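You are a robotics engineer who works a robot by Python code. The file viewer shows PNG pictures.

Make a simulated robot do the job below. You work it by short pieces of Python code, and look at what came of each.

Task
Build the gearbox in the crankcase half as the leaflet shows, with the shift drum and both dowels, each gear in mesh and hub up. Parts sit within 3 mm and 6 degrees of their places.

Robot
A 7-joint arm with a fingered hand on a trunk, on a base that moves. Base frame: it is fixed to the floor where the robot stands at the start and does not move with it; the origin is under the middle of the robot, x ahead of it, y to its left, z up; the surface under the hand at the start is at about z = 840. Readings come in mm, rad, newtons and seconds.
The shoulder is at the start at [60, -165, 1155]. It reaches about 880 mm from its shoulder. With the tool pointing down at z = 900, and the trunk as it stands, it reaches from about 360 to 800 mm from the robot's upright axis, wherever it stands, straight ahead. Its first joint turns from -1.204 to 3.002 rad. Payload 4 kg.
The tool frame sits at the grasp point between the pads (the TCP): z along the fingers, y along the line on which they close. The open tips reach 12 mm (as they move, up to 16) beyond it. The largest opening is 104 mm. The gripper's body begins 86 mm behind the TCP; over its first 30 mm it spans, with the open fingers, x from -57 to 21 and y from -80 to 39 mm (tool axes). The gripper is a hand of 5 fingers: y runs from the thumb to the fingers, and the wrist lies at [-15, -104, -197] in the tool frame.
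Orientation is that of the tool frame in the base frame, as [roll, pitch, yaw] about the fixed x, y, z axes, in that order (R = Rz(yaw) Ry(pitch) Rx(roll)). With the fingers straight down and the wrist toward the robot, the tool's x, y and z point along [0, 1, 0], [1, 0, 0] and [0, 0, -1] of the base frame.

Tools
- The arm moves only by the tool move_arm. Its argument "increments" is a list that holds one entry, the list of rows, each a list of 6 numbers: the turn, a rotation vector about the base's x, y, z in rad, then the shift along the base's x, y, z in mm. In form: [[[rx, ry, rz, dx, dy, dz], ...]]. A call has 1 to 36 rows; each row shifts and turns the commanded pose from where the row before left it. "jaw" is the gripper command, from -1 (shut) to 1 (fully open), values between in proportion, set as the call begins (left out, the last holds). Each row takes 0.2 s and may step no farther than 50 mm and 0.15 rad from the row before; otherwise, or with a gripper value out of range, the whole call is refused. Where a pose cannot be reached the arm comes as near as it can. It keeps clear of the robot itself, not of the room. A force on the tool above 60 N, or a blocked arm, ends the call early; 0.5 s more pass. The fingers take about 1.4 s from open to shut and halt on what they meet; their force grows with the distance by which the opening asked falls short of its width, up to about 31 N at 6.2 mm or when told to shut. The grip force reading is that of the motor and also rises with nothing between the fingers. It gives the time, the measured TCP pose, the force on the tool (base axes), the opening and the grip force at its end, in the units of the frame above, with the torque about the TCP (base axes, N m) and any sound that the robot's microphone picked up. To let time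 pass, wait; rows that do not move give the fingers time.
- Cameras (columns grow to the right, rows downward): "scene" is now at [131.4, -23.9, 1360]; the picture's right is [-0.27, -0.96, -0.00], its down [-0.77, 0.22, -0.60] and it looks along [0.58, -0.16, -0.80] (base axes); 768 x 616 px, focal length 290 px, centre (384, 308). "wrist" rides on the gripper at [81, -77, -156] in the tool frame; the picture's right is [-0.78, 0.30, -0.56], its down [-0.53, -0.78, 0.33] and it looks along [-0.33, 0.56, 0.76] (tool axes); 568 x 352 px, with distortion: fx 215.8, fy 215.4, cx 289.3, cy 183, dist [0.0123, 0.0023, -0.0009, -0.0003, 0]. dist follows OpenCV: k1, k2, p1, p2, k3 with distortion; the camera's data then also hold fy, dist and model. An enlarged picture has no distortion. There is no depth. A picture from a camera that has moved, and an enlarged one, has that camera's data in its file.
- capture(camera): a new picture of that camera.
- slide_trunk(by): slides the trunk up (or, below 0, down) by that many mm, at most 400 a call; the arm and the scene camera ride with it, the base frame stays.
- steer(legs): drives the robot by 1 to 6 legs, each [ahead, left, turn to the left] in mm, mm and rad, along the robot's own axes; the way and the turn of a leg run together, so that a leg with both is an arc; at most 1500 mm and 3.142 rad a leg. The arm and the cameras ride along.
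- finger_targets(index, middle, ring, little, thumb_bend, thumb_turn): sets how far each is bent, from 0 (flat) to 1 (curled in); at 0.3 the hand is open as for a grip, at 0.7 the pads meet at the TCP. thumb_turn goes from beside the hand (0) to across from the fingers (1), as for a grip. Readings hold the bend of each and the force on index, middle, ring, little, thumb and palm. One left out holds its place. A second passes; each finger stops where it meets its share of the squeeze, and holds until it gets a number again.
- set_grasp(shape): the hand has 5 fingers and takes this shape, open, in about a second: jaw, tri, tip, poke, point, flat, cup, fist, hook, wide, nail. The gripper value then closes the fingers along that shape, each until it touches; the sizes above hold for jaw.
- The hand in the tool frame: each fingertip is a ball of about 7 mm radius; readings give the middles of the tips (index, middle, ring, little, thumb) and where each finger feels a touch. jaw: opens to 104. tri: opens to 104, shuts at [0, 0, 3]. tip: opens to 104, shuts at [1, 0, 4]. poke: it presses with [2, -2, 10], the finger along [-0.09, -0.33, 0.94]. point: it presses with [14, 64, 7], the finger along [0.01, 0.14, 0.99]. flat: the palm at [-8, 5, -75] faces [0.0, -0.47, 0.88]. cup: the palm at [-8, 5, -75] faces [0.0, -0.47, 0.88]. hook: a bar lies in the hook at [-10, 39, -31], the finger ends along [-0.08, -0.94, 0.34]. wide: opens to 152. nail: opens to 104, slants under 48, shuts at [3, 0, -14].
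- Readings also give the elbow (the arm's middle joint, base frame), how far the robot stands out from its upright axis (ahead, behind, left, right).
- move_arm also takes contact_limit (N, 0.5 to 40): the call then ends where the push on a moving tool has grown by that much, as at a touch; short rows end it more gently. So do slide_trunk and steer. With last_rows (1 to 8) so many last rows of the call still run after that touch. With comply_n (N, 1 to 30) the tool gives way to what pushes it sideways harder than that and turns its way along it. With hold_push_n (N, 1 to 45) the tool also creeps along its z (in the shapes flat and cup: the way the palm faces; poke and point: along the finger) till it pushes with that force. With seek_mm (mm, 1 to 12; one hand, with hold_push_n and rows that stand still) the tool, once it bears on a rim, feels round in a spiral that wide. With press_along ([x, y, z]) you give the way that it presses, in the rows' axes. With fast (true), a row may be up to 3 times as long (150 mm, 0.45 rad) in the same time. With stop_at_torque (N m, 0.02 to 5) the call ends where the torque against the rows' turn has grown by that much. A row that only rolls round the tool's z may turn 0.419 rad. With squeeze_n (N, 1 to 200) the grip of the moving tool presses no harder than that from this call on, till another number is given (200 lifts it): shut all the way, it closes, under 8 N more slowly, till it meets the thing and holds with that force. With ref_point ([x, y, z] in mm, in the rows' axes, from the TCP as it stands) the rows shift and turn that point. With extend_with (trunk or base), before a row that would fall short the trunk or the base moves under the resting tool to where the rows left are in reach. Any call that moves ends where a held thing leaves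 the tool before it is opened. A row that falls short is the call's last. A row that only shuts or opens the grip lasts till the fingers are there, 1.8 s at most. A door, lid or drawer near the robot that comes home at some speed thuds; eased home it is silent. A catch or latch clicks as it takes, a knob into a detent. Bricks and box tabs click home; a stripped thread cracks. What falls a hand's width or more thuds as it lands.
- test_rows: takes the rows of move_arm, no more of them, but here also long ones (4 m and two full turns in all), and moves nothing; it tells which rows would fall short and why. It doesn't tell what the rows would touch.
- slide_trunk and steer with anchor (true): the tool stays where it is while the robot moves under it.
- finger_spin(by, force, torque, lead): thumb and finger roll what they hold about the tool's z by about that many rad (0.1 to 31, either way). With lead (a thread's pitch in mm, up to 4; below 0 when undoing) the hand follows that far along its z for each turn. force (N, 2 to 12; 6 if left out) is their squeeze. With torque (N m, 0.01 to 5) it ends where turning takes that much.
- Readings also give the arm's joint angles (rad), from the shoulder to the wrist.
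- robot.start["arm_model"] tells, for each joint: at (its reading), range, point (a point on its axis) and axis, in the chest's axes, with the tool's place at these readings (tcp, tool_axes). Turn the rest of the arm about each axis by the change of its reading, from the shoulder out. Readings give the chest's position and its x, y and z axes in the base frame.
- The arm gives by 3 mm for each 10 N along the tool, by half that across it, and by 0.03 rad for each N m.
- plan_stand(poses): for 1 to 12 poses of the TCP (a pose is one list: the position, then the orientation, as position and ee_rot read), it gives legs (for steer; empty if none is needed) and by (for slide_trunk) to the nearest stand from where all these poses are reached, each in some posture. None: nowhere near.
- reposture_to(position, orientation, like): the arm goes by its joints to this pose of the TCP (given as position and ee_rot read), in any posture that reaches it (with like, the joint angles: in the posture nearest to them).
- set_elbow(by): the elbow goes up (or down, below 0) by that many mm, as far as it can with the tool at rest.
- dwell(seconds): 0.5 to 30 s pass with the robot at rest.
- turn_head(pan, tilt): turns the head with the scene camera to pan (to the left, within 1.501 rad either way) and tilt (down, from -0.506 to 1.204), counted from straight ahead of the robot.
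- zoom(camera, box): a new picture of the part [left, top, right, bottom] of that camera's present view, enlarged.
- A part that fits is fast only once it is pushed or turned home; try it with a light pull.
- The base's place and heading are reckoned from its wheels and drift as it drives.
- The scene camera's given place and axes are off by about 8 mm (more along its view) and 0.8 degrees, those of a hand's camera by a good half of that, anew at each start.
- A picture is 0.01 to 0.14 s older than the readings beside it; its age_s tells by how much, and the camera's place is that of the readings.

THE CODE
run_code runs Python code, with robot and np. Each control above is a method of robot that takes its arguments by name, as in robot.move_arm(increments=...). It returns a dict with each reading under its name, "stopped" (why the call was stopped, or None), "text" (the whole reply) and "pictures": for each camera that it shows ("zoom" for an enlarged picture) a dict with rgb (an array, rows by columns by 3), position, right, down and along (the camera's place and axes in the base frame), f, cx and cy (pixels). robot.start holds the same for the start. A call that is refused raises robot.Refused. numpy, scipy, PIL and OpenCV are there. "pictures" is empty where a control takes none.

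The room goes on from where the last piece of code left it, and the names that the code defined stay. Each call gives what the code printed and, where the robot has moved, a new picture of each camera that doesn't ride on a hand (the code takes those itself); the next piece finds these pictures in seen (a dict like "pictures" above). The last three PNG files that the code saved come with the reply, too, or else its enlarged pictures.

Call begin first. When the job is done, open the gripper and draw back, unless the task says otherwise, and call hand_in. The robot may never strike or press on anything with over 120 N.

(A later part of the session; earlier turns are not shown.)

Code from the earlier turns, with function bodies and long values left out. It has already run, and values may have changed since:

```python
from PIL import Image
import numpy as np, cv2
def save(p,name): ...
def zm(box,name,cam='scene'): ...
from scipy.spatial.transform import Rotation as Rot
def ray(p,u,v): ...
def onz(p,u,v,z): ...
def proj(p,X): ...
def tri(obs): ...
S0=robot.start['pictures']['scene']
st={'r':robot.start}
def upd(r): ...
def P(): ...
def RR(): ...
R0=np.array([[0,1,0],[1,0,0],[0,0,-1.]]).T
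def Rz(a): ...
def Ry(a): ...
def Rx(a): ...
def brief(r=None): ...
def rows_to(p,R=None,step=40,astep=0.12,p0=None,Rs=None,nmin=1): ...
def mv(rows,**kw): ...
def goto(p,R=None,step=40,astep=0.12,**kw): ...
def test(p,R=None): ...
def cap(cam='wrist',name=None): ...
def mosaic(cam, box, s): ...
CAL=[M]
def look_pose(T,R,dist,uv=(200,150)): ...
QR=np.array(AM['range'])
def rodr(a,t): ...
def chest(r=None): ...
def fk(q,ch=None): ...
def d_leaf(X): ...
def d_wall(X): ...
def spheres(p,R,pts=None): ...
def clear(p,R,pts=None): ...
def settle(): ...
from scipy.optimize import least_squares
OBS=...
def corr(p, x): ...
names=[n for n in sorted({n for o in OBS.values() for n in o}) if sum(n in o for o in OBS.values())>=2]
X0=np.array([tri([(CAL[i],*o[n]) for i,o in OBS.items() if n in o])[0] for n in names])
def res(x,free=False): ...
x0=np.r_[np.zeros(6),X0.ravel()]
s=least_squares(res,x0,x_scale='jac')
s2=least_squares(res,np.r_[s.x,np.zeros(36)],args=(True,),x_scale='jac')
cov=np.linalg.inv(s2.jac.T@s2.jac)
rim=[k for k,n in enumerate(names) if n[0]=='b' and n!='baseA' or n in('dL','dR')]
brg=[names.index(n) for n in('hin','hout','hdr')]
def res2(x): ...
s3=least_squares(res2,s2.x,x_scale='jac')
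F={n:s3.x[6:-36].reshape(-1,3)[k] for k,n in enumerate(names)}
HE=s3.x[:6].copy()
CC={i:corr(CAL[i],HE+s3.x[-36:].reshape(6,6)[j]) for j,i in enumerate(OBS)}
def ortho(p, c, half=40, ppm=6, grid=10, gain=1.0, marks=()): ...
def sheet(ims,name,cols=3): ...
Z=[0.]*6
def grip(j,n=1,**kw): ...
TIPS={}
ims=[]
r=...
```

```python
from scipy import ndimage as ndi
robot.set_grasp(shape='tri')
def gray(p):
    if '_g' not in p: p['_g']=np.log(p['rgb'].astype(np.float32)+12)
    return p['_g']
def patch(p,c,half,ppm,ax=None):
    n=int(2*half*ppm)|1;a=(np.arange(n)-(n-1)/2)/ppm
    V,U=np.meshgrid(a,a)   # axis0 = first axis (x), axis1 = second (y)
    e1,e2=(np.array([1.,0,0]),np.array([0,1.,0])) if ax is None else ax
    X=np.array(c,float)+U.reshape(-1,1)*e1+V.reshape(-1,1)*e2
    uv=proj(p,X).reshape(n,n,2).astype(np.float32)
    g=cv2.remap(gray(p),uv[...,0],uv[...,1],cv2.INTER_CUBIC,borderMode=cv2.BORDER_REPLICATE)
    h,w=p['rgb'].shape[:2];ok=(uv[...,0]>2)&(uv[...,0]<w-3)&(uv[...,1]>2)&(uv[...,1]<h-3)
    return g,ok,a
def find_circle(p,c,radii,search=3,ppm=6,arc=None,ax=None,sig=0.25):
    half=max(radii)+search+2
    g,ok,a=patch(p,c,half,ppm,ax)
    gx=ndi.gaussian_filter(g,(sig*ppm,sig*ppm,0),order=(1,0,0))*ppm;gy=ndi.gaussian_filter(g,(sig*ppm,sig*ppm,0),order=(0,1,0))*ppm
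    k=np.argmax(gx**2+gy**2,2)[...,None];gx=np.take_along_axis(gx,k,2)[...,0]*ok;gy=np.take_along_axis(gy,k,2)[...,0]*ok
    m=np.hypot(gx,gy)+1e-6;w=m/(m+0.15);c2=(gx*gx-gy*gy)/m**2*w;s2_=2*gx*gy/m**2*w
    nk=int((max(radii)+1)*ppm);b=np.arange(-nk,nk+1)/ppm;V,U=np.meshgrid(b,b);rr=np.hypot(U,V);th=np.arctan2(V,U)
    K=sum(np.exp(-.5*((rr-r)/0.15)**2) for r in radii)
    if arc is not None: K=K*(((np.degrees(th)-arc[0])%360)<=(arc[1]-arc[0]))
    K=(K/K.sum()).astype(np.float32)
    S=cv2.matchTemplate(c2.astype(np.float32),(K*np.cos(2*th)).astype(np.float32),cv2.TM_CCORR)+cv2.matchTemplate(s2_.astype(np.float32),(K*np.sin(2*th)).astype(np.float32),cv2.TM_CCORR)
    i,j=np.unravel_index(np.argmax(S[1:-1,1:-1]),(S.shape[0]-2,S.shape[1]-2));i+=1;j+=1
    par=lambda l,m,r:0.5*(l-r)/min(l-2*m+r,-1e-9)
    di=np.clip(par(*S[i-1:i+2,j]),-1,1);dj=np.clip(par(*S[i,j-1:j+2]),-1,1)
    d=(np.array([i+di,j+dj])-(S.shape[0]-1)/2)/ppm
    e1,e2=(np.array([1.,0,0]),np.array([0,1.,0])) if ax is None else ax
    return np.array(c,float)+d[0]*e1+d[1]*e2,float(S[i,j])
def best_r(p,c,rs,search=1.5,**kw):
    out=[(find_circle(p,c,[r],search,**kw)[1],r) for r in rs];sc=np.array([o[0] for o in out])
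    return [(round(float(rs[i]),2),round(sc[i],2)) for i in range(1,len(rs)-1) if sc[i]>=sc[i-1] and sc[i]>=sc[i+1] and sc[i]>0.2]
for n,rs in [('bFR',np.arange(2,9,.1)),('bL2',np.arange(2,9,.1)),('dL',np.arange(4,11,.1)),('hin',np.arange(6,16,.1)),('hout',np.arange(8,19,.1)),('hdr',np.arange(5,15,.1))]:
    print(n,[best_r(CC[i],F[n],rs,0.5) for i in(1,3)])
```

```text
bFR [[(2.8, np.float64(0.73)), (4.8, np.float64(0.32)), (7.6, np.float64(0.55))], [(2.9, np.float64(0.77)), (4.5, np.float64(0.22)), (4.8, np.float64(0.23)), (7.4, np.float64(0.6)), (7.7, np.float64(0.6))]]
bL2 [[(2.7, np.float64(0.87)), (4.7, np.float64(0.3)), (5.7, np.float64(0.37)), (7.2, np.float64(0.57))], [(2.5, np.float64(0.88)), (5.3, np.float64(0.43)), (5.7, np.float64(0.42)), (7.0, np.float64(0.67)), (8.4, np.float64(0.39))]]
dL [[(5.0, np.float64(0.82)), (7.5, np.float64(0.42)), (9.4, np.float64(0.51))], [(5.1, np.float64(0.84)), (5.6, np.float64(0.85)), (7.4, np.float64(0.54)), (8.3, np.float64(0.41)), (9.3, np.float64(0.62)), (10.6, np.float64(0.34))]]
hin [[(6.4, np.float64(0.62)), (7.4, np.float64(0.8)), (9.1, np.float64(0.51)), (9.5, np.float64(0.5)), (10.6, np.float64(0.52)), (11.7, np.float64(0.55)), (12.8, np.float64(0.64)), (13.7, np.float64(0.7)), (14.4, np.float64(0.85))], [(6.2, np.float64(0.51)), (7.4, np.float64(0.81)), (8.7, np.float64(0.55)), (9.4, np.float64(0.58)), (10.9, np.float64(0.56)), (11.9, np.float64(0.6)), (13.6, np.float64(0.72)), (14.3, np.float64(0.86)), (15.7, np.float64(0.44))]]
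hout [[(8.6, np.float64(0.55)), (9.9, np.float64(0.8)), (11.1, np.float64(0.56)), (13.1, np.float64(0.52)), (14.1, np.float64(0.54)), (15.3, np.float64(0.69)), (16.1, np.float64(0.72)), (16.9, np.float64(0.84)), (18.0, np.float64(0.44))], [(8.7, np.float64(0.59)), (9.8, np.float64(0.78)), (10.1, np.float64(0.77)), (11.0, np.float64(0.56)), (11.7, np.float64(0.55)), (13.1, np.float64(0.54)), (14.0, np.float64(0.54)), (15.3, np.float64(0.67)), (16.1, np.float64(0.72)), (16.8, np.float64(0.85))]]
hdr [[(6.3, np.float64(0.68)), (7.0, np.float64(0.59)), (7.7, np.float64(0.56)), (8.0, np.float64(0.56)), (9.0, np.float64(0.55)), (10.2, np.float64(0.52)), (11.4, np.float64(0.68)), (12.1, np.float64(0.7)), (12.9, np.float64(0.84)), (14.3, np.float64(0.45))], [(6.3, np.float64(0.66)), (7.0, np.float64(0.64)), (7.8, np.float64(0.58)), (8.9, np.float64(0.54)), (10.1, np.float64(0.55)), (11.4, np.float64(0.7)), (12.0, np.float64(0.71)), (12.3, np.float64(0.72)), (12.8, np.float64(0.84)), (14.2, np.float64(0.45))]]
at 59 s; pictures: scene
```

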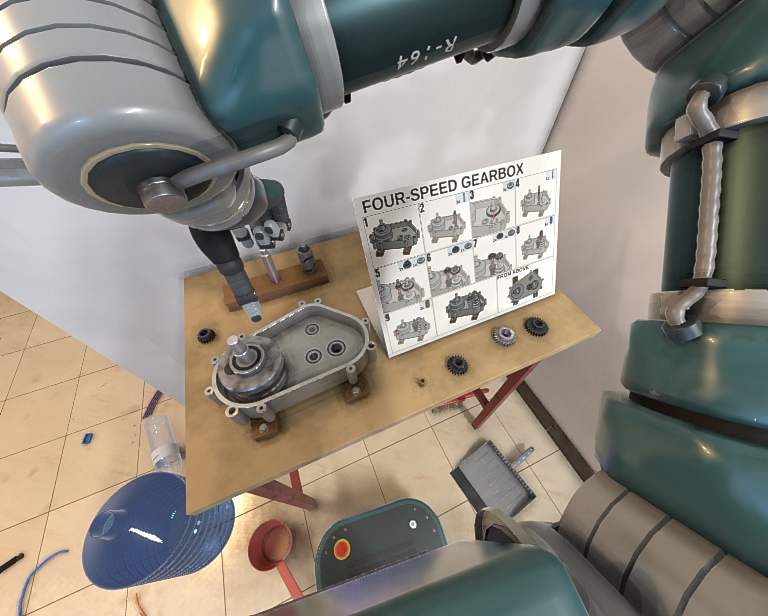

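```python
settle()
RAD={n:[2.75,7.3] for n in('bFL','bFR','bR','bB2','bB1','bBL','bL2','bL1')}
RAD.update(dL=[9.35,5.7],dR=[9.35,5.7],hin=[14.35],hout=[16.85],hdr=[12.85])
OBS0={i:dict(o) for i,o in OBS.items()}
for i in OBS:
    for n in RAD:
        if n in OBS[i]:
            c,sc=find_circle(CC[i],F[n],RAD[n],1.5);OBS[i][n]=tuple(proj(CC[i],c))
def res3(x):
    X=x[6:6+3*len(names)].reshape(-1,3);r=[]
    for j,(i,o) in enumerate(OBS.items()):
        e=x[6+3*len(names):].reshape(-1,6)[j];r+=list(e[:3]/0.0012)+list(e[3:]/0.4)
        c=corr(CAL[i],x[:6]+e)
        for k,n in enumerate(names):
            if n in o: r+=list((proj(c,X[k])-o[n])/(0.25 if n in RAD else 1.0))
    return np.r_[r,x[:3]/0.008,x[3:6]/4,(X[rim,2]-X[rim,2].mean())/0.05,(X[brg,2]-X[brg,2].mean())/0.05]
s4=least_squares(res3,s3.x,x_scale='jac',loss='soft_l1');print('rms',np.sqrt(np.mean(s4.fun**2)),s4.x[:3]*1000,s4.x[3:6]);print(s4.x[-36:].reshape(6,6)*[1000,1000,1000,1,1,1])
F={n:s4.x[6:-36].reshape(-1,3)[k] for k,n in enumerate(names)}
for n in F: print(n,F[n])
HE=s4.x[:6].copy()
CC={i:corr(CAL[i],HE+s4.x[-36:].reshape(6,6)[j]) for j,i in enumerate(OBS)}
def ccorr(p,x):
    q=dict(p);C=np.stack([p['right'],p['down'],p['along']],1);U,_,Vt=np.linalg.svd(C);C=U@Vt
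    C2=C@Rot.from_rotvec(x[:3]).as_matrix();q.update(right=C2[:,0],down=C2[:,1],along=C2[:,2],position=p['position']+C@x[3:6]);return q
SM=mosaic('scene',[190,225,400,440],5);save(SM,'a.png');print(SM['rgb'].shape)
for n in RAD: print(n,proj(SM,F[n]))
```

```text
rms 0.7918069798188093 [ 0.03 -1.89  2.52] [-2.92  2.8   6.29]
[[-0.58 -0.14  0.61 -0.15  0.11  0.59]
 [ 1.26 -1.07 -0.63 -0.14 -0.42 -0.57]
 [ 0.13  0.65  0.5   0.07  0.41  0.21]
 [ 0.67  0.96 -0.19  0.34 -0.22 -0.16]
 [-0.7  -0.9  -0.32 -0.08  0.05 -0.46]
 [-0.5   0.3   0.11 -0.01  0.06  0.46]]
bB1 [510.92  38.27 918.83]
bB2 [509.25   7.53 918.82]
bBL [464.49 148.96 918.83]
bFL [323.9  117.64 918.82]
bFR [351.34 -25.78 918.82]
bL1 [373.81 195.93 918.82]
bL2 [428.71 191.14 918.83]
bR [438.92 -71.09 918.81]
baseA [581.45 -79.46 840.08]
crank [ 395.54  127.24 1007.01]
dL [331.47 160.39 918.82]
dR [384.54 -68.61 918.82]
dw1 [ 323.41 -147.39  857.45]
gA [ 697.68 -170.36  858.07]
hdr [467.04  29.62 889.4 ]
hin [408.    33.84 889.4 ]
hout [413.63  -8.64 889.4 ]
leafA [ 389.52 -103.08  860.72]
leafD [ 539.58  -84.08 1105.16]
tdr [652.72  16.24 943.54]
tout [642.59  95.29 958.75]
(1075, 1050, 3)
bFL [347.36 906.84]
bFR [793.63 707.88]
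bR [865.82 468.4 ]
bB2 [627.69 371.58]
bB1 [547.63 385.28]
bBL [247.13 550.47]
bL2 [114.63 666.87]
bL1 [ 86.32 822.12]
dL [200.23 921.54]
dR [895.   592.85]
hin [608.38 647.2 ]
hout [721.72 605.99]
hdr [599.75 513.33]
at 64 s; pictures: scene, a.png
```

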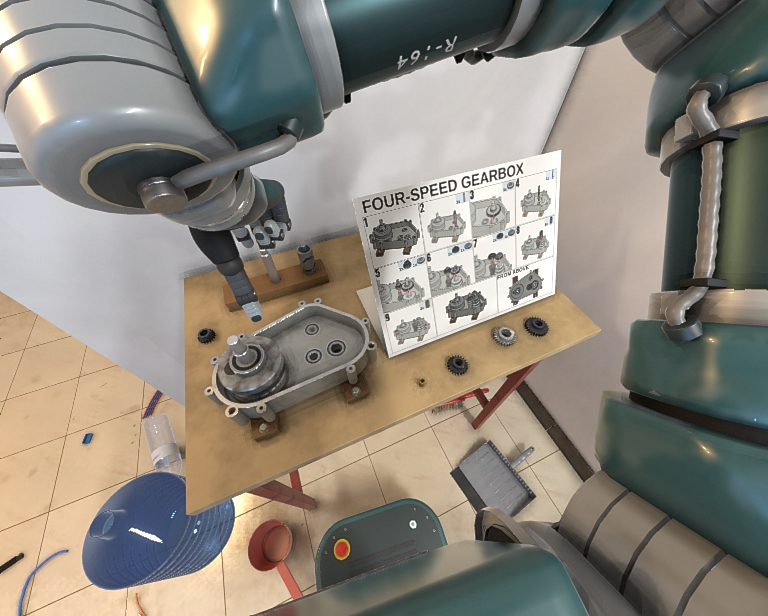

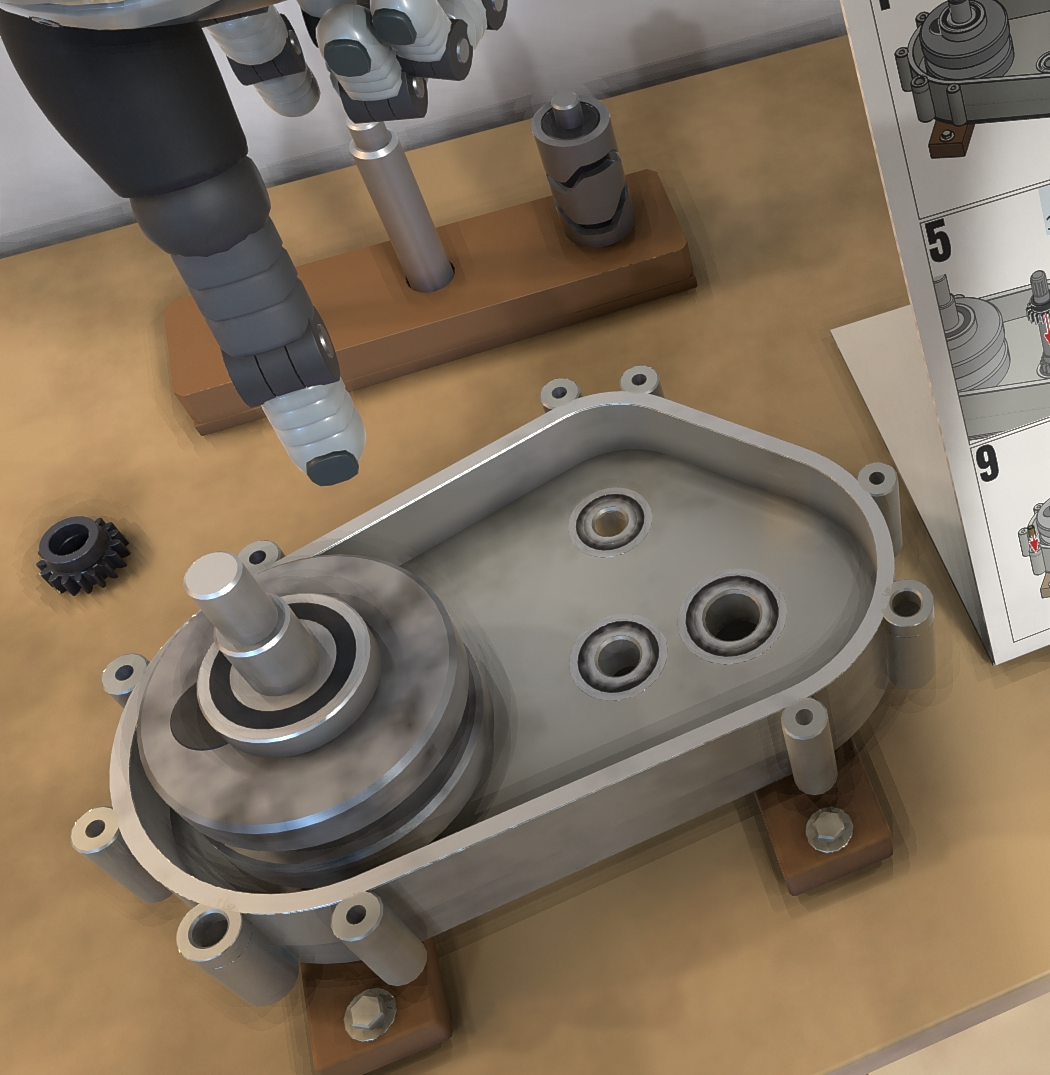

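```python
so=dict(bFL=(357,914),bFR=(805,718),bR=(877,477),bB2=(639,379),bB1=(560,392),bL2=(124,674),bL1=(95,829),dL=(208,930),dR=(906,601),hin=(618,656),hout=(733,615),hdr=(610,522),crank=(213,573),tdr=(565,97),baseA=(831,330),leafA=(995,664))
def pnp(p,obs,sr,stt,sig=0.4,W=None):
    W=W or F
    def f(x):
        c=ccorr(p,x);return np.r_[np.concatenate([(proj(c,W[n])-uv)/(sig if n in RAD else 1.5) for n,uv in obs.items()]),x[:3]/sr,x[3:]/stt]
    s=least_squares(f,np.zeros(6),x_scale=[.001]*3+[1]*3,loss='soft_l1');return s.x,s.fun[:-6].reshape(-1,2)*sig
SE,e=pnp(SM,so,0.015,8,1.0);c=ccorr(SM,SE)
for n in so:
    if n in RAD: so[n]=tuple(proj(c,find_circle(c,F[n],RAD[n],1.5)[0]))
SE,e=pnp(SM,so,0.015,8,0.4);print(SE[:3]*1000,SE[3:]);print(dict(zip(so,e.round(1).tolist())))
def wm(box,s): return corr(mosaic('wrist',box,s),HE)
def sm(box,s): return ccorr(mosaic('scene',box,s),SE)
def look(cam,X,s=6,half=None):
    # enlarged, corrected picture around world point X
    p=cap(cam);p['R']=RR();p=corr(p,HE) if cam=='wrist' else ccorr(p,SE)
    uv=np.atleast_2d(proj(p,X));lo=uv.min(0);hi=uv.max(0);W,H=(568,352) if cam=='wrist' else (768,616)
    m=half or 0;box=[max(0,lo[0]-m),max(0,lo[1]-m),min(W,hi[0]+m),min(H,hi[1]+m)]
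    return wm(box,s) if cam=='wrist' else sm(box,s)
def register(p,feats=None,search=2.5,sr=0.002,stt=0.7,minsc=0.5,verbose=True):
    obs={};h,w=p['rgb'].shape[:2]
    for n in feats or RAD:
        uv=proj(p,F[n])
        if not(15<uv[0]<w-15 and 15<uv[1]<h-15): continue
        c,sc=find_circle(p,F[n],RAD[n],search)
        if verbose: print('  ',n,(c-F[n])[:2],round(sc,2))
        if sc>minsc: obs[n]=proj(p,c)
    if not obs: return p
    x,e=pnp(p,obs,sr,stt);
    if verbose: print('  reg',x[:3]*1000,x[3:],'rms px',np.sqrt((e**2).mean()).round(2))
    return ccorr(p,x)
SC=ccorr(SM,SE)
print('dk1',[tri([(CC[1],255,90),(CC[3],501,63),(CC[4],229,61),(SC,69,541)])])
print('tin',tri([(CC[3],695,71),(ccorr(S0,SE),217.3,252.9)]))
```

```text
[ 5.31 -1.61 -5.48] [-3.51 -0.67  1.48]
{'bFL': [-0.3, -0.5], 'bFR': [0.3, -0.1], 'bR': [0.5, 0.2], 'bB2': [0.0, 0.1], 'bB1': [-0.4, 0.3], 'bL2': [0.0, -0.8], 'bL1': [0.1, 0.2], 'dL': [0.1, 0.7], 'dR': [-0.1, 0.4], 'hin': [-0.0, -0.2], 'hout': [-0.1, -0.1], 'hdr': [-0.1, -0.3], 'crank': [-0.7, 0.1], 'tdr': [-0.4, 0.4], 'baseA': [0.5, 0.2], 'leafA': [-0.0, -4.4]}
dk1 [(array([541.51, 247.49, 854.73]), [0.88, 0.29, 0.26, 0.59])]
tin (array([632.23, 175.35, 976.5 ]), [0.36, 0.36])
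at 64 s; pictures: none, as the robot has not moved
```

```python
def ik(p,R,q,ch=None,it=40,qref=None):
    q=np.array(q,float)
    for _ in range(it):
        pp,Rr,pts,ax=fk(q,ch);e=np.r_[(p-pp)/300,Rot.from_matrix(R@Rr.T).as_rotvec()]
        if np.linalg.norm(e)<2e-4: break
        J=np.vstack([np.cross(ax,pp-pts).T/300,ax.T]);w=np.ones(7)
        for k in range(3):
            Jw=J*w;dq=w*(Jw.T@np.linalg.solve(Jw@Jw.T+1e-4*np.eye(6),e))
            bad=((q+dq<QR[:,0])|(q+dq>QR[:,1]))&(w>0)
            if not bad.any(): break
            w[bad]=0
        q=np.clip(q+dq*min(1,0.3/(np.abs(dq).max()+1e-9)),QR[:,0],QR[:,1])
    return q,np.linalg.norm(e)*300
def predict(way,dz=0,q=None,ch=None,show=True):
    c,C=ch or chest();ch=(c+[0,0,dz],C);q=np.array(st['r']['joint angles'] if q is None else q)
    p0,Rs=P(),RR();q,_=ik(p0,Rs,q,ch)
    for p,R in way:
        m=[1e9,1e9]
        for row in rows_to(p,R,25,0.1,p0,Rs):
            p0=p0+row[3:];Rs=Rot.from_rotvec(row[:3]).as_matrix()@Rs;q,e=ik(p0,Rs,q,ch);pp,Rr,pts,_=fk(q,ch);m=np.minimum(m,clear(pp,Rr,pts))
        if show: print('  to',np.array(p),'err',round(e,1),'q',q,'elbow',pts[3].round(),'min clear leaf,wall',m.round())
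    return q
def now():
    pp,Rr,pts,_=fk(st['r']['joint angles']);print('q',st['r']['joint angles'],'elbow',st['r']['elbow'],'clear',np.round(clear(pp,Rr,pts)))
def RY(a): return Rz(a)@R0
for dz in(0,100,200):
    print(dz);predict([([642,95,1060],RY(8)),([642,95,935],RY(8)),([642,95,1060],RY(8)),([414,-9,1080],RY(8)),([414,-9,910],RY(8))],dz)
    predict([([652,16,1060],RY(8)),([652,16,915],RY(8))],dz)
```

```text
0
  to [ 642   95 1060] err 0.0 q [ 1.94  0.19 -1.81  1.34 -1.75  1.16 -2.05] elbow [ 377. -210. 1271.] min clear leaf,wall [110.  62.]
  to [642  95 935] err 0.0 q [ 1.77  0.18 -1.93  1.39 -1.95  1.01 -1.88] elbow [ 393. -207. 1214.] min clear leaf,wall [32. 62.]
  to [ 642   95 1060] err 0.0 q [ 1.94  0.19 -1.81  1.34 -1.75  1.15 -2.05] elbow [ 377. -210. 1272.] min clear leaf,wall [45. 62.]
  to [ 414   -9 1080] err 0.0 q [ 2.2   0.65 -1.76  2.3  -1.71  1.35 -1.6 ] elbow [ 290. -356. 1318.] min clear leaf,wall [54. 83.]
  to [414  -9 910] err 0.0 q [ 1.86  0.57 -2.04  2.37 -2.3   1.29 -1.3 ] elbow [ 347. -333. 1230.] min clear leaf,wall [ 36. 301.]
  to [ 652   16 1060] err 0.0 q [ 1.94  0.38 -1.82  1.44 -1.75  1.12 -2.14] elbow [ 363. -273. 1267.] min clear leaf,wall [79. 62.]
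  to [652  16 915] err 0.0 q [ 1.74  0.37 -1.94  1.48 -2.01  0.95 -1.94] elbow [ 381. -270. 1201.] min clear leaf,wall [-19.  62.]
100
  to [ 642   95 1060] err 0.0 q [ 1.83  0.17 -1.95  1.39 -1.88  1.01 -1.9 ] elbow [ 388. -205. 1336.] min clear leaf,wall [110.  62.]
  to [642  95 935] err 0.0 q [ 1.63  0.12 -2.06  1.32 -2.09  0.87 -1.75] elbow [ 400. -189. 1267.] min clear leaf,wall [45. 62.]
  to [ 642   95 1060] err 0.0 q [ 1.84  0.17 -1.96  1.39 -1.87  1.   -1.89] elbow [ 388. -205. 1337.] min clear leaf,wall [60. 62.]
  to [ 414   -9 1080] err 0.0 q [ 2.08  0.59 -1.99  2.38 -2.04  1.25 -1.38] elbow [ 320. -339. 1390.] min clear leaf,wall [54. 83.]
  to [414  -9 910] err 0.0 q [ 1.67  0.48 -2.23  2.26 -2.6   1.23 -1.14] elbow [ 369. -307. 1273.] min clear leaf,wall [ 36. 301.]
  to [ 652   16 1060] err 0.0 q [ 1.86  0.36 -1.98  1.49 -1.88  0.95 -1.98] elbow [ 374. -268. 1338.] min clear leaf,wall [79. 62.]
  to [652  16 915] err 0.0 q [ 1.61  0.3  -2.09  1.39 -2.15  0.79 -1.79] elbow [ 390. -249. 1259.] min clear leaf,wall [-12.  62.]
200
  to [ 642   95 1060] err 0.0 q [ 1.73  0.11 -2.12  1.34 -2.    0.85 -1.74] elbow [ 397. -185. 1397.] min clear leaf,wall [110.  62.]
  to [642  95 935] err 0.0 q [ 1.48  0.03 -2.21  1.14 -2.19  0.72 -1.63] elbow [ 398. -157. 1313.] min clear leaf,wall [63. 62.]
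  to [ 642   95 1060] err 0.0 q [ 1.73  0.11 -2.12  1.34 -2.    0.84 -1.74] elbow [ 397. -184. 1398.] min clear leaf,wall [78. 62.]
  to [ 414   -9 1080] err 0.0 q [ 1.91  0.48 -2.21  2.35 -2.39  1.19 -1.16] elbow [ 355. -308. 1446.] min clear leaf,wall [54. 83.]
  to [414  -9 910] err 0.0 q [ 1.49  0.37 -2.38  2.06 -2.82  1.16 -0.99] elbow [ 380. -275. 1313.] min clear leaf,wall [ 36. 301.]
  to [ 652   16 1060] err 0.0 q [ 1.77  0.28 -2.18  1.44 -2.01  0.76 -1.79] elbow [ 387. -244. 1409.] min clear leaf,wall [79. 62.]
  to [652  16 915] err 0.0 q [ 1.47  0.19 -2.24  1.2  -2.27  0.62 -1.64] elbow [ 394. -212. 1310.] min clear leaf,wall [-2. 62.]
at 64 s; pictures: none, as the robot has not moved
```

```python
def gow(w): return w/51.5-1+0.0   # jaw value for an opening w
def fine(p,R=None,tol=0.35,n=3,atol=0.003):
    for _ in range(n):
        d=np.array(p)-P();rv=np.zeros(3) if R is None else Rot.from_matrix(R@RR().T).as_rotvec()
        if np.linalg.norm(d)<tol and np.linalg.norm(rv)<atol: break
        mv([[float(x) for x in list(rv)+list(d)],Z])
    return P()-p
goto([520,110,1100],RY(0),jaw=-0.05);goto([620,110,1040],RY(0));settle();brief();now()
A1=look('wrist',[[632,175,980],[632,175,860],[652,16,945],[652,16,860]],5,20);save(A1,'a.png')
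B1=look('scene',[[632,175,980],[632,175,860],[652,16,945],[652,16,860]],6,14);save(B1,'b.png')
```

```text
stopped: None | time=68.9 position=[621.3, 109.2, 1038.1] ee_rot=[3.138, -0.002, 1.571] ft_force=[0.0, 0.3, -0.2] ft_torque=[0.0, 0.0, -0.01] grip_width=48.4 gripper_force=0.0 finger forces=[0.0, 0.1, 0.0, 0.1, 0.1, 0.1]
q [1.95, 0.14, -1.845, 1.412, -1.799, 1.227, -1.791] elbow [377.4, -192.4, 1275.9] clear [116.  83.]
at 69 s; pictures: scene, a.png, b.png
```

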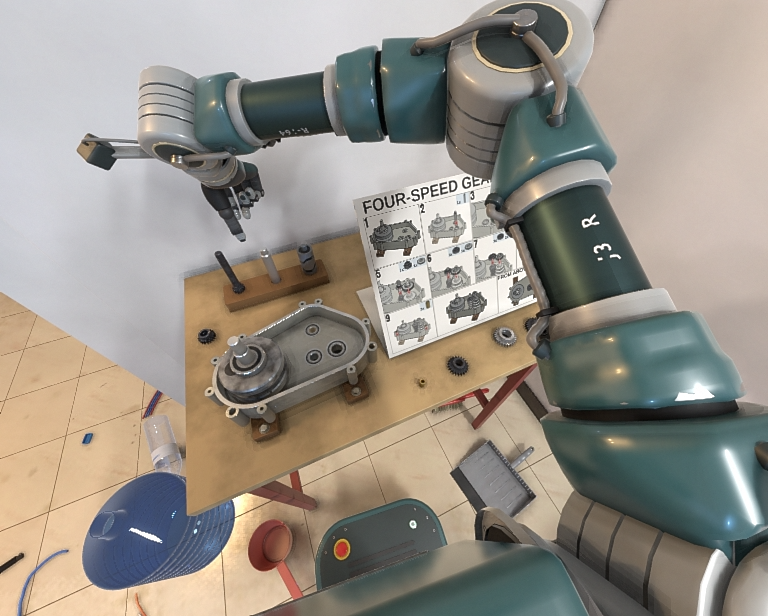

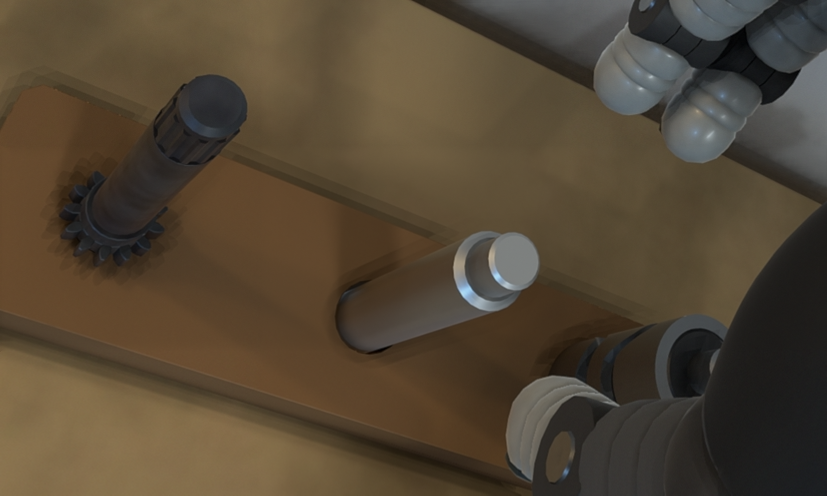

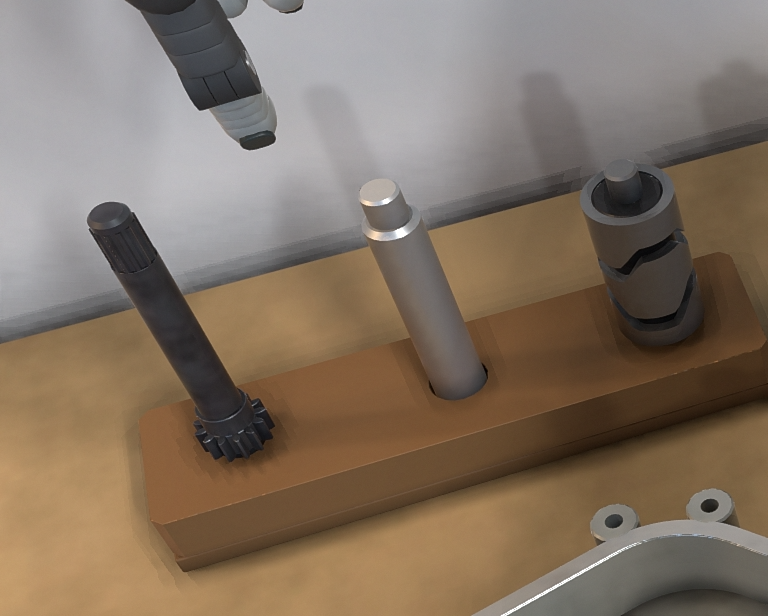

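```python
def unit(v): v=np.array(v,float);return v/np.linalg.norm(v)
def side_ax(p,A,d):
    d=unit(d);n=unit(np.cross(d,np.array(A)-p['position']));return n,d
def side(p,A,d=(0,0,1),hw=25,t0=-60,t1=60,ppm=6,gain=1.3,grid=10):
    n,d=side_ax(p,A,d);u=np.arange(-hw*ppm,hw*ppm+1)/ppm;t=np.arange(t1*ppm,t0*ppm-1,-1)/ppm
    U,T=np.meshgrid(u,t);X=np.array(A)+U.reshape(-1,1)*(-n)+T.reshape(-1,1)*d
    uv=proj(p,X).reshape(*U.shape,2).astype(np.float32);im=cv2.remap(p['rgb'],uv[...,0],uv[...,1],cv2.INTER_CUBIC)
    im=np.ascontiguousarray((255*(im/255.)**(1/gain)).astype(np.uint8))
    for tt in np.arange(np.ceil((A[2]+t0)/grid)*grid,A[2]+t1,grid):
        y=int(round((t1-(tt-A[2]))*ppm));cv2.putText(im,str(int(tt)),(0,y+4),0,0.4,(255,255,0),1)
        for uu in(-20,-10,0,10,20): cv2.drawMarker(im,(int((hw+uu)*ppm),y),(255,0,0),cv2.MARKER_CROSS,5,1)
    return im
def cyl_edges(p,A,d,r,t,search=3,ht=4,dr=0.8):
    A=np.array(A)+t*unit(d);n,d=side_ax(p,A,d);ppm=12
    u=np.arange(-(r+search+2)*ppm,(r+search+2)*ppm+1)/ppm;tt=np.linspace(-ht,ht,25)
    U,T=np.meshgrid(u,tt);uv=proj(p,A+U.reshape(-1,1)*n+T.reshape(-1,1)*d).reshape(*U.shape,2).astype(np.float32)
    g=cv2.remap(gray(p),uv[...,0],uv[...,1],cv2.INTER_CUBIC).mean(0)
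    G=ndi.gaussian_filter1d(g,2.0,axis=0,order=1)*ppm;e=np.linalg.norm(G,axis=1)+2*np.linalg.norm(G-G.mean(1,keepdims=True),axis=1);e=np.sqrt(e)
    best=None
    for c in np.arange(-search,search,0.04):
        rr=np.arange(r-dr,r+dr+1e-6,0.04);s=np.interp(c-rr,u,e)*np.interp(c+rr,u,e);k=np.argmax(s)
        if best is None or s[k]>best[0]: best=(s[k],c,rr[k])
    return A+best[1]*n,n,best[2],best[0]
def cyl_fit(views,A,r,ts,d=(0,0,1),verbose=True,**kw):
    # views: list of pictures; ts: list (per view) of places along the axis.  returns point at z=A[2], direction
    A=np.array(A,float);d=unit(d)
    for it in range(2):
        M=[];b=[];log=[]
        for p,tl in zip(views,ts):
            for t in tl:
                X,n,rr,s=cyl_edges(p,A,d,r,t,**kw);z=X[2]-A[2]
                M.append([n[0],n[1],n[0]*z,n[1]*z]);b.append(n[0]*X[0]+n[1]*X[1]);log.append((t,round(rr,2),round(s,2)))
        M=np.array(M);b=np.array(b);x0=np.array([A[0],A[1],d[0]/d[2],d[1]/d[2]])
        s=least_squares(lambda x:np.r_[(M@x-b)/0.15,(x-x0)/[10,10,.2,.2]],x0,loss='soft_l1');x=s.x
        A=np.array([x[0],x[1],A[2]]);d=unit([x[2],x[3],1])
    if verbose: print('axis',A,'slope(mrad)',(x[2:]*1000).round(1),'res',(M@x-b).round(2),[(int(a),float(b_),float(c)) for a,b_,c in log])
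    return A,d
Ao,do=cyl_fit([A1,B1],[642.6,95.3,910],9.8,[[-20,-10,0,10,20],[-25,-10,0,10,25]])
Ai,di=cyl_fit([A1,B1],[632.2,175.3,930],7.2,[[-20,-10,0,10,20],[-25,-10,0,10,20]])
Ad,dd=cyl_fit([CC[5],CC[6],B1],[652.7,16.3,900],16,[[-10,0,10,20],[-10,0,10,20],[-10,0,10,20]])
print(tri([(A1,514,261),(B1,377,191)]),tri([(A1,214,101),(B1,108,214)]))
sheet([side(B1,A,d,25,845-A[2],990-A[2]) for A,d in((Ai,di),(Ao,do),(Ad,dd))],'a.png')
for q in [(161,524),(140,414),(185,569)]: print(onz(B1,*q,864),onz(B1,*q,840))
```

```text
axis [641.66  95.23 910.  ] slope(mrad) [-0.7  0.1] res [ 0.01  0.01 -0.03  0.01  0.01  0.    0.    0.    0.    0.  ] [(-20, 10.04, 1.69), (-10, 10.04, 1.23), (0, 10.08, 1.13), (10, 10.04, 1.63), (20, 10.04, 1.84), (-25, 10.0, 1.37), (-10, 9.88, 1.07), (0, 9.88, 1.17), (10, 9.88, 1.21), (25, 9.88, 0.93)]
axis [630.66 174.26 930.  ] slope(mrad) [-10.8  -4.8] res [ 0.51 -0.12 -0.15 -0.1   0.35 -0.01  0.01 -0.    0.03 -0.02] [(-20, 7.96, 1.33), (-10, 7.44, 0.73), (0, 7.4, 0.87), (10, 7.28, 0.94), (20, 6.76, 1.11), (-25, 7.32, 2.03), (-10, 7.32, 2.27), (0, 7.28, 2.06), (10, 7.24, 1.81), (20, 7.28, 2.49)]
axis [651.74  16.03 900.  ] slope(mrad) [6.9 0.3] res [-0.04  0.25  0.26 -0.05 -0.21  0.28 -0.31 -0.02 -0.02  0.08 -0.47  0.06] [(-10, 16.8, 0.51), (0, 16.8, 0.91), (10, 16.8, 0.64), (20, 16.64, 0.53), (-10, 16.8, 0.61), (0, 16.76, 1.1), (10, 16.64, 0.72), (20, 16.68, 0.59), (-10, 16.8, 0.82), (0, 16.8, 1.15), (10, 16.24, 0.8), (20, 16.8, 0.82)]
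(array([641.83,  95.08, 960.7 ]), [0.59, 0.59]) (array([633.25, 174.64, 976.36]), [0.42, 0.42])
[599.81 202.79 864.  ] [622.36 213.6  840.  ]
[657.74 213.06 864.  ] [683.09 224.37 840.  ]
[576.26 193.62 864.  ] [597.66 203.99 840.  ]
at 69 s; pictures: a.png
```

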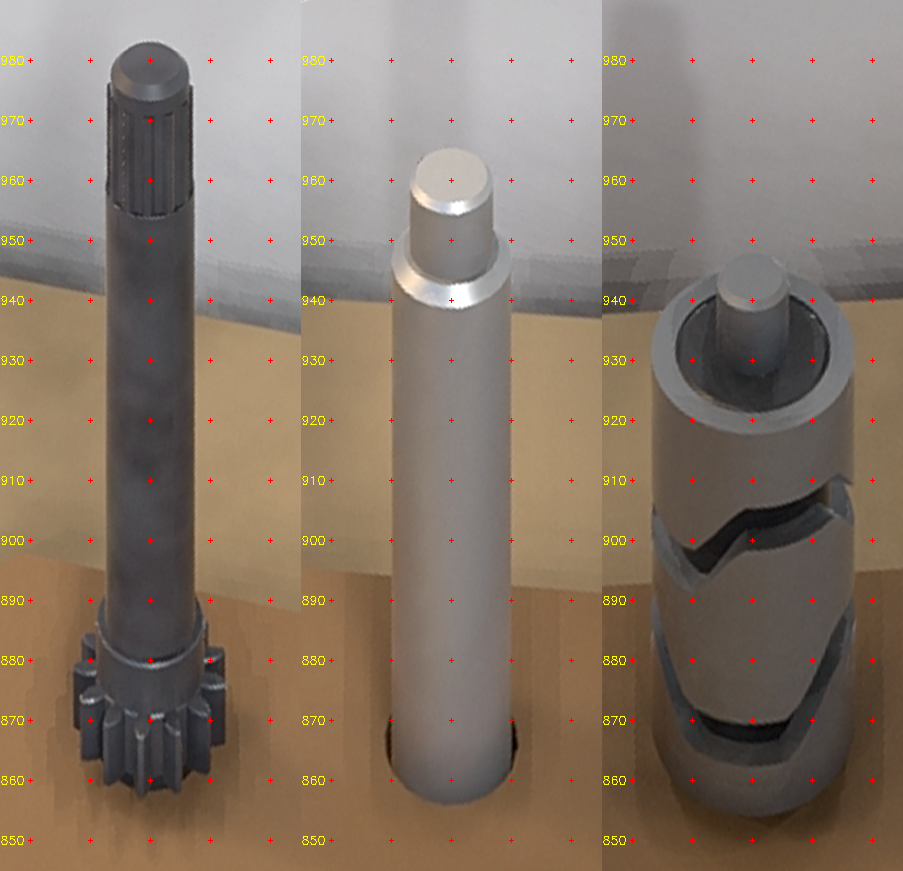

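```python
goto([640.5,95.3,1000],RY(0));fine([640.5,95.3,1000],RY(0))
r=goto([640.5,95.3,932],RY(0),step=5,contact_limit=4);fine([640.5,95.3,932],RY(0));brief();now();print(st['r']['fingertips'])
A=look('wrist',[[642,95,960],[642,95,880]],4,40);B=look('scene',[[642,95,960],[642,95,880]],5,30);save(A,'a.png');save(B,'b.png')
```

```text
stopped: None | time=76.6 position=[640.9, 94.0, 932.4] ee_rot=[-3.14, 0.001, 1.573] ft_force=[-0.4, 0.2, 0.2] ft_torque=[-0.01, 0.0, 0.01] grip_width=48.4 gripper_force=0.1 finger forces=[0.1, 0.1, 0.0, 0.0, 0.1, 0.0]
q [1.791, 0.138, -1.967, 1.389, -1.957, 1.082, -1.707] elbow [391.8, -194.6, 1223.3] clear [41. 65.]
[[7.8, 31.9, 3.6], [-9.6, 31.3, 3.5], [-25.3, -6.8, -54.8], [-35.5, -8.6, -61.6], [-0.6, -32.2, 2.2]]
at 77 s; pictures: scene, a.png, b.png
```

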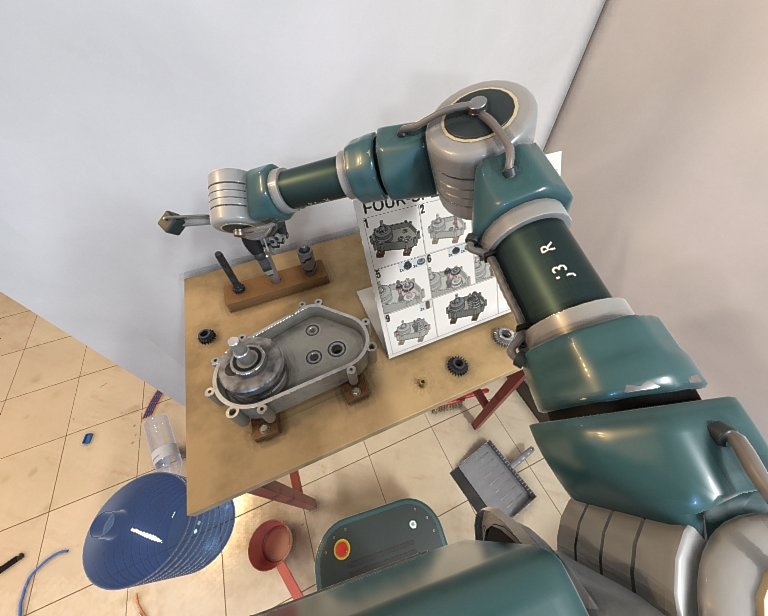

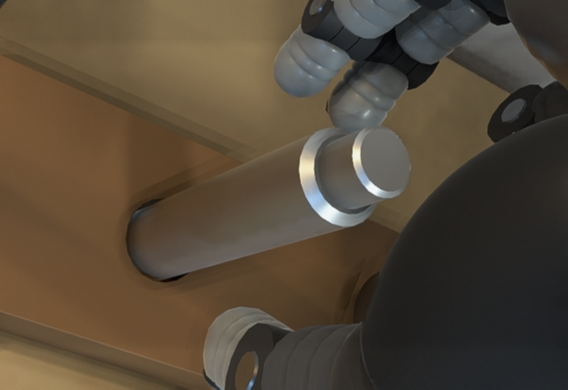

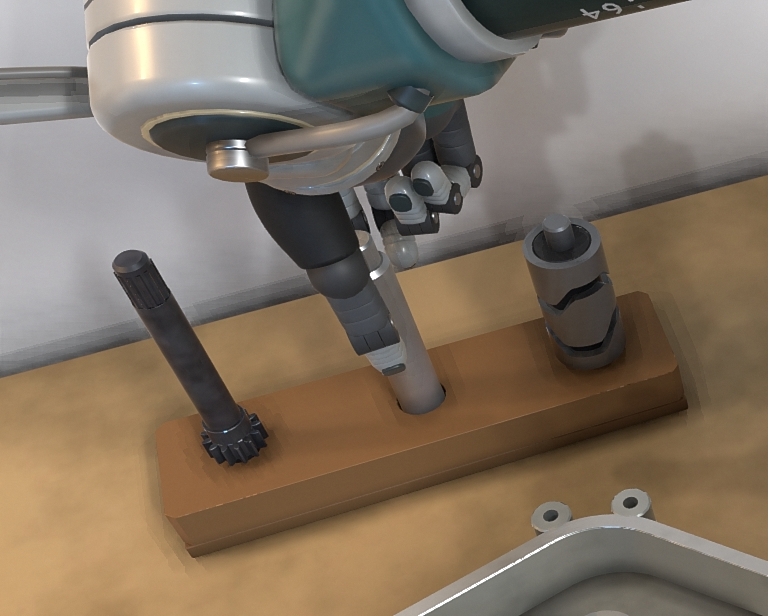

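```python
def T2W(x): return P()+np.array(x,float)@RR().T
im=A['rgb'].copy()
for t in st['r']['fingertips']:
    X=T2W(t);uv=proj(A,X);cv2.circle(im,tuple(int(16*a) for a in uv),int(16*7*A['f']/((X-A['position'])@A['along'])),(0,255,0),1,cv2.LINE_AA,4)
uv=proj(A,[641.66,95.2,960]);cv2.drawMarker(im,tuple(int(a) for a in uv),(255,0,0))
Image.fromarray(im).save('a.png')
def sh(dx=0,dy=0,dz=0,n=1,**kw): return mv([[0,0,0,float(dx/n),float(dy/n),float(dz/n)]]*n,**kw)
print(P())
for d in [(0,0,0),(0,0,0),(0,1,0),(0,0,0),(0,0.5,0),(0,0.5,0),(0,-0.5,0),(0,-0.5,0)]:
    sh(*d);print(d,P(),st['r']['ee_rot'],st['r']['time'])
```

```text
[640.9  94.  932.4]
(0, 0, 0) [641.   94.2 932.5] [-3.14, 0.001, 1.571] 76.9
(0, 0, 0) [641.   94.3 932.5] [-3.14, 0.001, 1.571] 77.2
(0, 1, 0) [641.8  96.6 932.4] [-3.14, 0.001, 1.571] 77.9
(0, 0, 0) [640.4  95.8 931.5] [-3.14, 0.001, 1.573] 78.2
(0, 0.5, 0) [640.5  95.7 931.6] [-3.14, 0.001, 1.571] 78.5
(0, 0.5, 0) [640.7  96.6 932.8] [3.142, -0.008, 1.57] 79.3
(0, -0.5, 0) [639.9  96.5 932.5] [3.142, -0.008, 1.57] 79.9
(0, -0.5, 0) [640.   95.  932.4] [3.142, -0.008, 1.57] 80.4
at 80 s; pictures: scene, a.png
```

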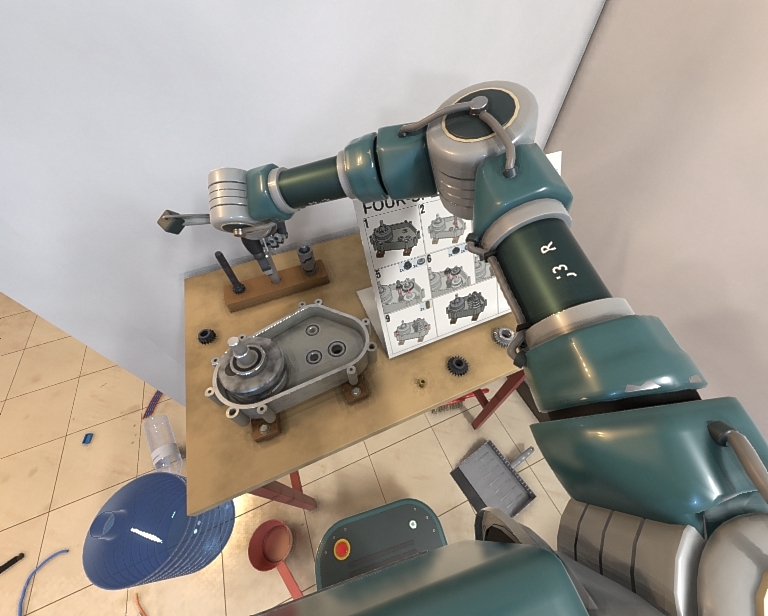

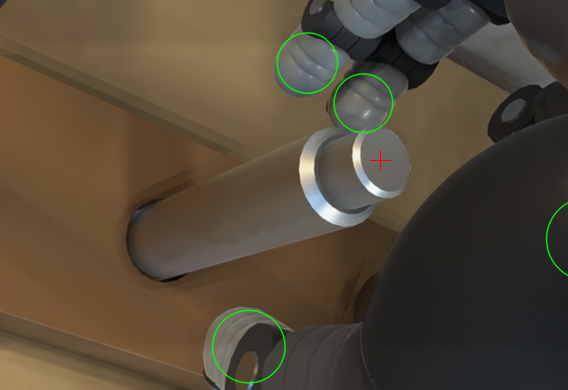

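```python
r=grip(-0.45);r=grip(-1,squeeze_n=20);r=grip(-1,2);brief();print(r['text'])
A=look('wrist',[[642,95,960],[642,95,880]],4,40);save(A,'a.png')
r=sh(0,0,12,4,contact_limit=12);settle();brief()
A=look('wrist',[[642,95,970],[642,95,880]],4,40);save(A,'b.png')
```

```text
stopped: None | time=84.6 position=[640.2, 94.6, 932.0] ee_rot=[3.14, -0.008, 1.57] ft_force=[0.9, -0.2, -0.1] ft_torque=[-0.02, -0.06, 0.01] grip_width=9.7 gripper_force=19.5 finger forces=[12.2, 12.7, 0.0, 0.0, 19.1, 0.0]
time: 84.6
position: [640.2, 94.6, 932.0]
ee_rot: [3.14, -0.008, 1.57]
ft_force: [0.9, -0.2, -0.1]
mean force: [0.38, 0.09, -0.13]
ft_torque: [-0.02, -0.06, 0.01]
grip_width: 9.7
gripper_force: 19.5
shape: tri
bend: [0.66, 0.66, 1.0, 1.0, 0.64, 1.0]
finger forces: [12.2, 12.7, 0.0, 0.0, 19.1, 0.0]
fingertips: [[9.0, 11.0, 4.0], [-7.4, 11.6, 3.8], [-24.6, -4.4, -64.8], [-36.9, -5.4, -69.9], [-0.2, -14.1, 2.4]]
touch: [[5.9, 7.5, 4.3], [-5.6, 9.0, 4.4], -, -, [0.4, -9.1, 2.1]]
joint angles: [1.791, 0.141, -1.963, 1.395, -1.962, 1.077, -1.7]
elbow: [395.4, -194.4, 1221.5]
joints allow a turn about the tool's z of: [1.396, -0.873]
trunk travel left (down, up): [-650.0, 260.0]
robot x, y, heading: [0.4, 2.3, -0.002]
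stands out: [693.0, 240.0, 240.0, 269.0]
chest position: [4.8, -1.0, 1155.6]
chest axes: [[1.0, 0.0, -0.0036], [0.0, 1.0, 0.0009], [0.0036, -0.0009, 1.0]]
head pan, tilt: [-0.278, 0.92]
stopped: None | time=86.3 position=[641.4, 94.9, 944.3] ee_rot=[3.14, -0.008, 1.57] ft_force=[0.1, 0.9, -2.2] ft_torque=[-0.03, -0.07, 0.01] grip_width=9.7 gripper_force=20.4 finger forces=[12.0, 12.6, 0.0, 0.1, 18.8, 0.0]
at 86 s; pictures: scene, a.png, b.png
```

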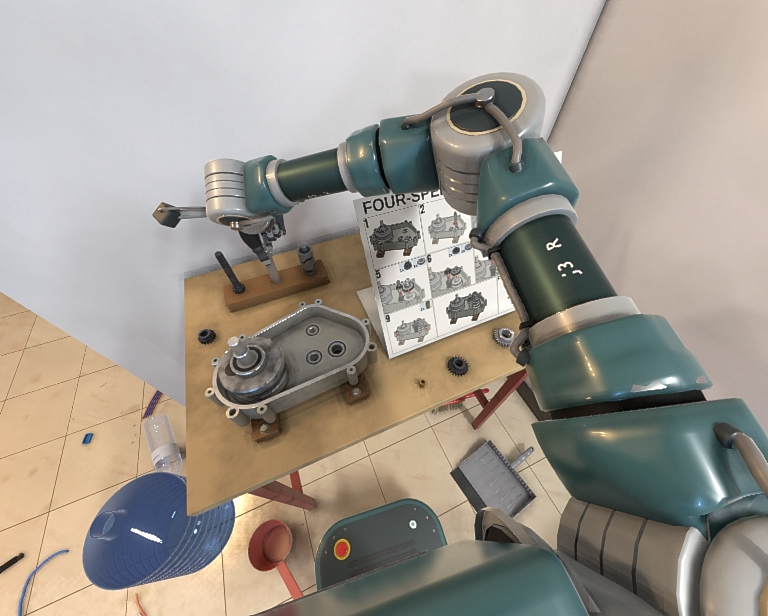

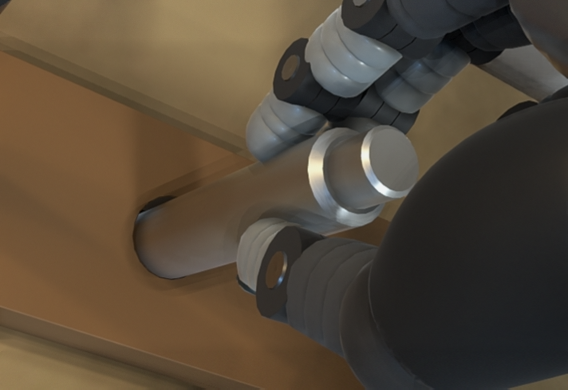

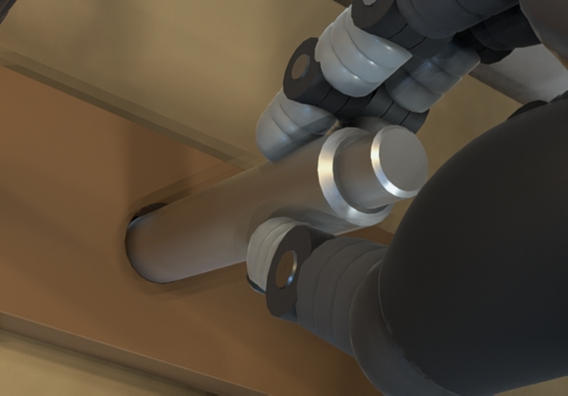

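```python
CMD={'p':P()+[-0.4,0.6,0],'R':R0.copy()}
def mv(rows,**kw):
    r=None
    for i in range(0,len(rows),36):
        part=rows[i:i+36];r=upd(robot.move_arm(increments=[part],**kw))
        for w in part:
            CMD['p']=CMD['p']+np.array(w[3:]);CMD['R']=Rot.from_rotvec(w[:3]).as_matrix()@CMD['R']
        e=np.linalg.norm(CMD['p']-P());a=np.linalg.norm(Rot.from_matrix(CMD['R']@RR().T).as_rotvec())
        if r['stopped'] or e>4 or a>0.03 or any(k in kw for k in('hold_push_n','comply_n','seek_mm')):
            if r['stopped'] or e>4 or a>0.03: print('STOP/SHORT:',r['stopped'],round(e,1),round(a,3))
            CMD['p']=P();CMD['R']=RR()
        if any(k in r['text'] for k in('sound','thud','click','heard')): print([l for l in r['text'].split('\n') if any(k in l for k in('sound','thud','click','heard'))])
        if r['stopped']: break
    return r
def goto(p,R=None,step=40,astep=0.12,nmin=1,**kw):
    return mv(rows_to(p,R,step,astep,CMD['p'],CMD['R'],nmin),**kw)
def path(way,step=30,astep=0.1,**kw):
    rows=[];p0,Rs=CMD['p'],CMD['R']
    for p,R in way:
        R=Rs if R is None else R;rows+=rows_to(p,R,step,astep,p0,Rs);p0=np.array(p,float);Rs=R
    return mv(rows,**kw)
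sh(0,0,24,6);path([([641,95,1050],RY(0)),([520,50,1050],RY(0)),([414,-8.6,1040],RY(0)),([414,-8.6,1000],RY(0))],step=20);settle();brief();now()
A=look('wrist',[T2W([0,0,-28]),F['hout'],F['hin'],F['hdr']],5,25);B=look('scene',[T2W([0,0,-28]),F['hout'],F['hin'],F['hdr'],F['bFR'],F['dR']],6,12);save(A,'a.png');save(B,'b.png')
```

```text
stopped: None | time=93.0 position=[414.9, -8.6, 999.1] ee_rot=[3.142, -0.008, 1.57] ft_force=[0.2, 0.1, -2.9] ft_torque=[-0.01, -0.02, -0.01] grip_width=9.8 gripper_force=20.6 finger forces=[11.7, 12.0, 0.0, 0.0, 18.5, 0.1]
q [2.093, 0.55, -1.913, 2.365, -1.946, 1.365, -1.265] elbow [323.6, -327.5, 1297.6] clear [ 42. 304.]
at 93 s; pictures: scene, a.png, b.png
```

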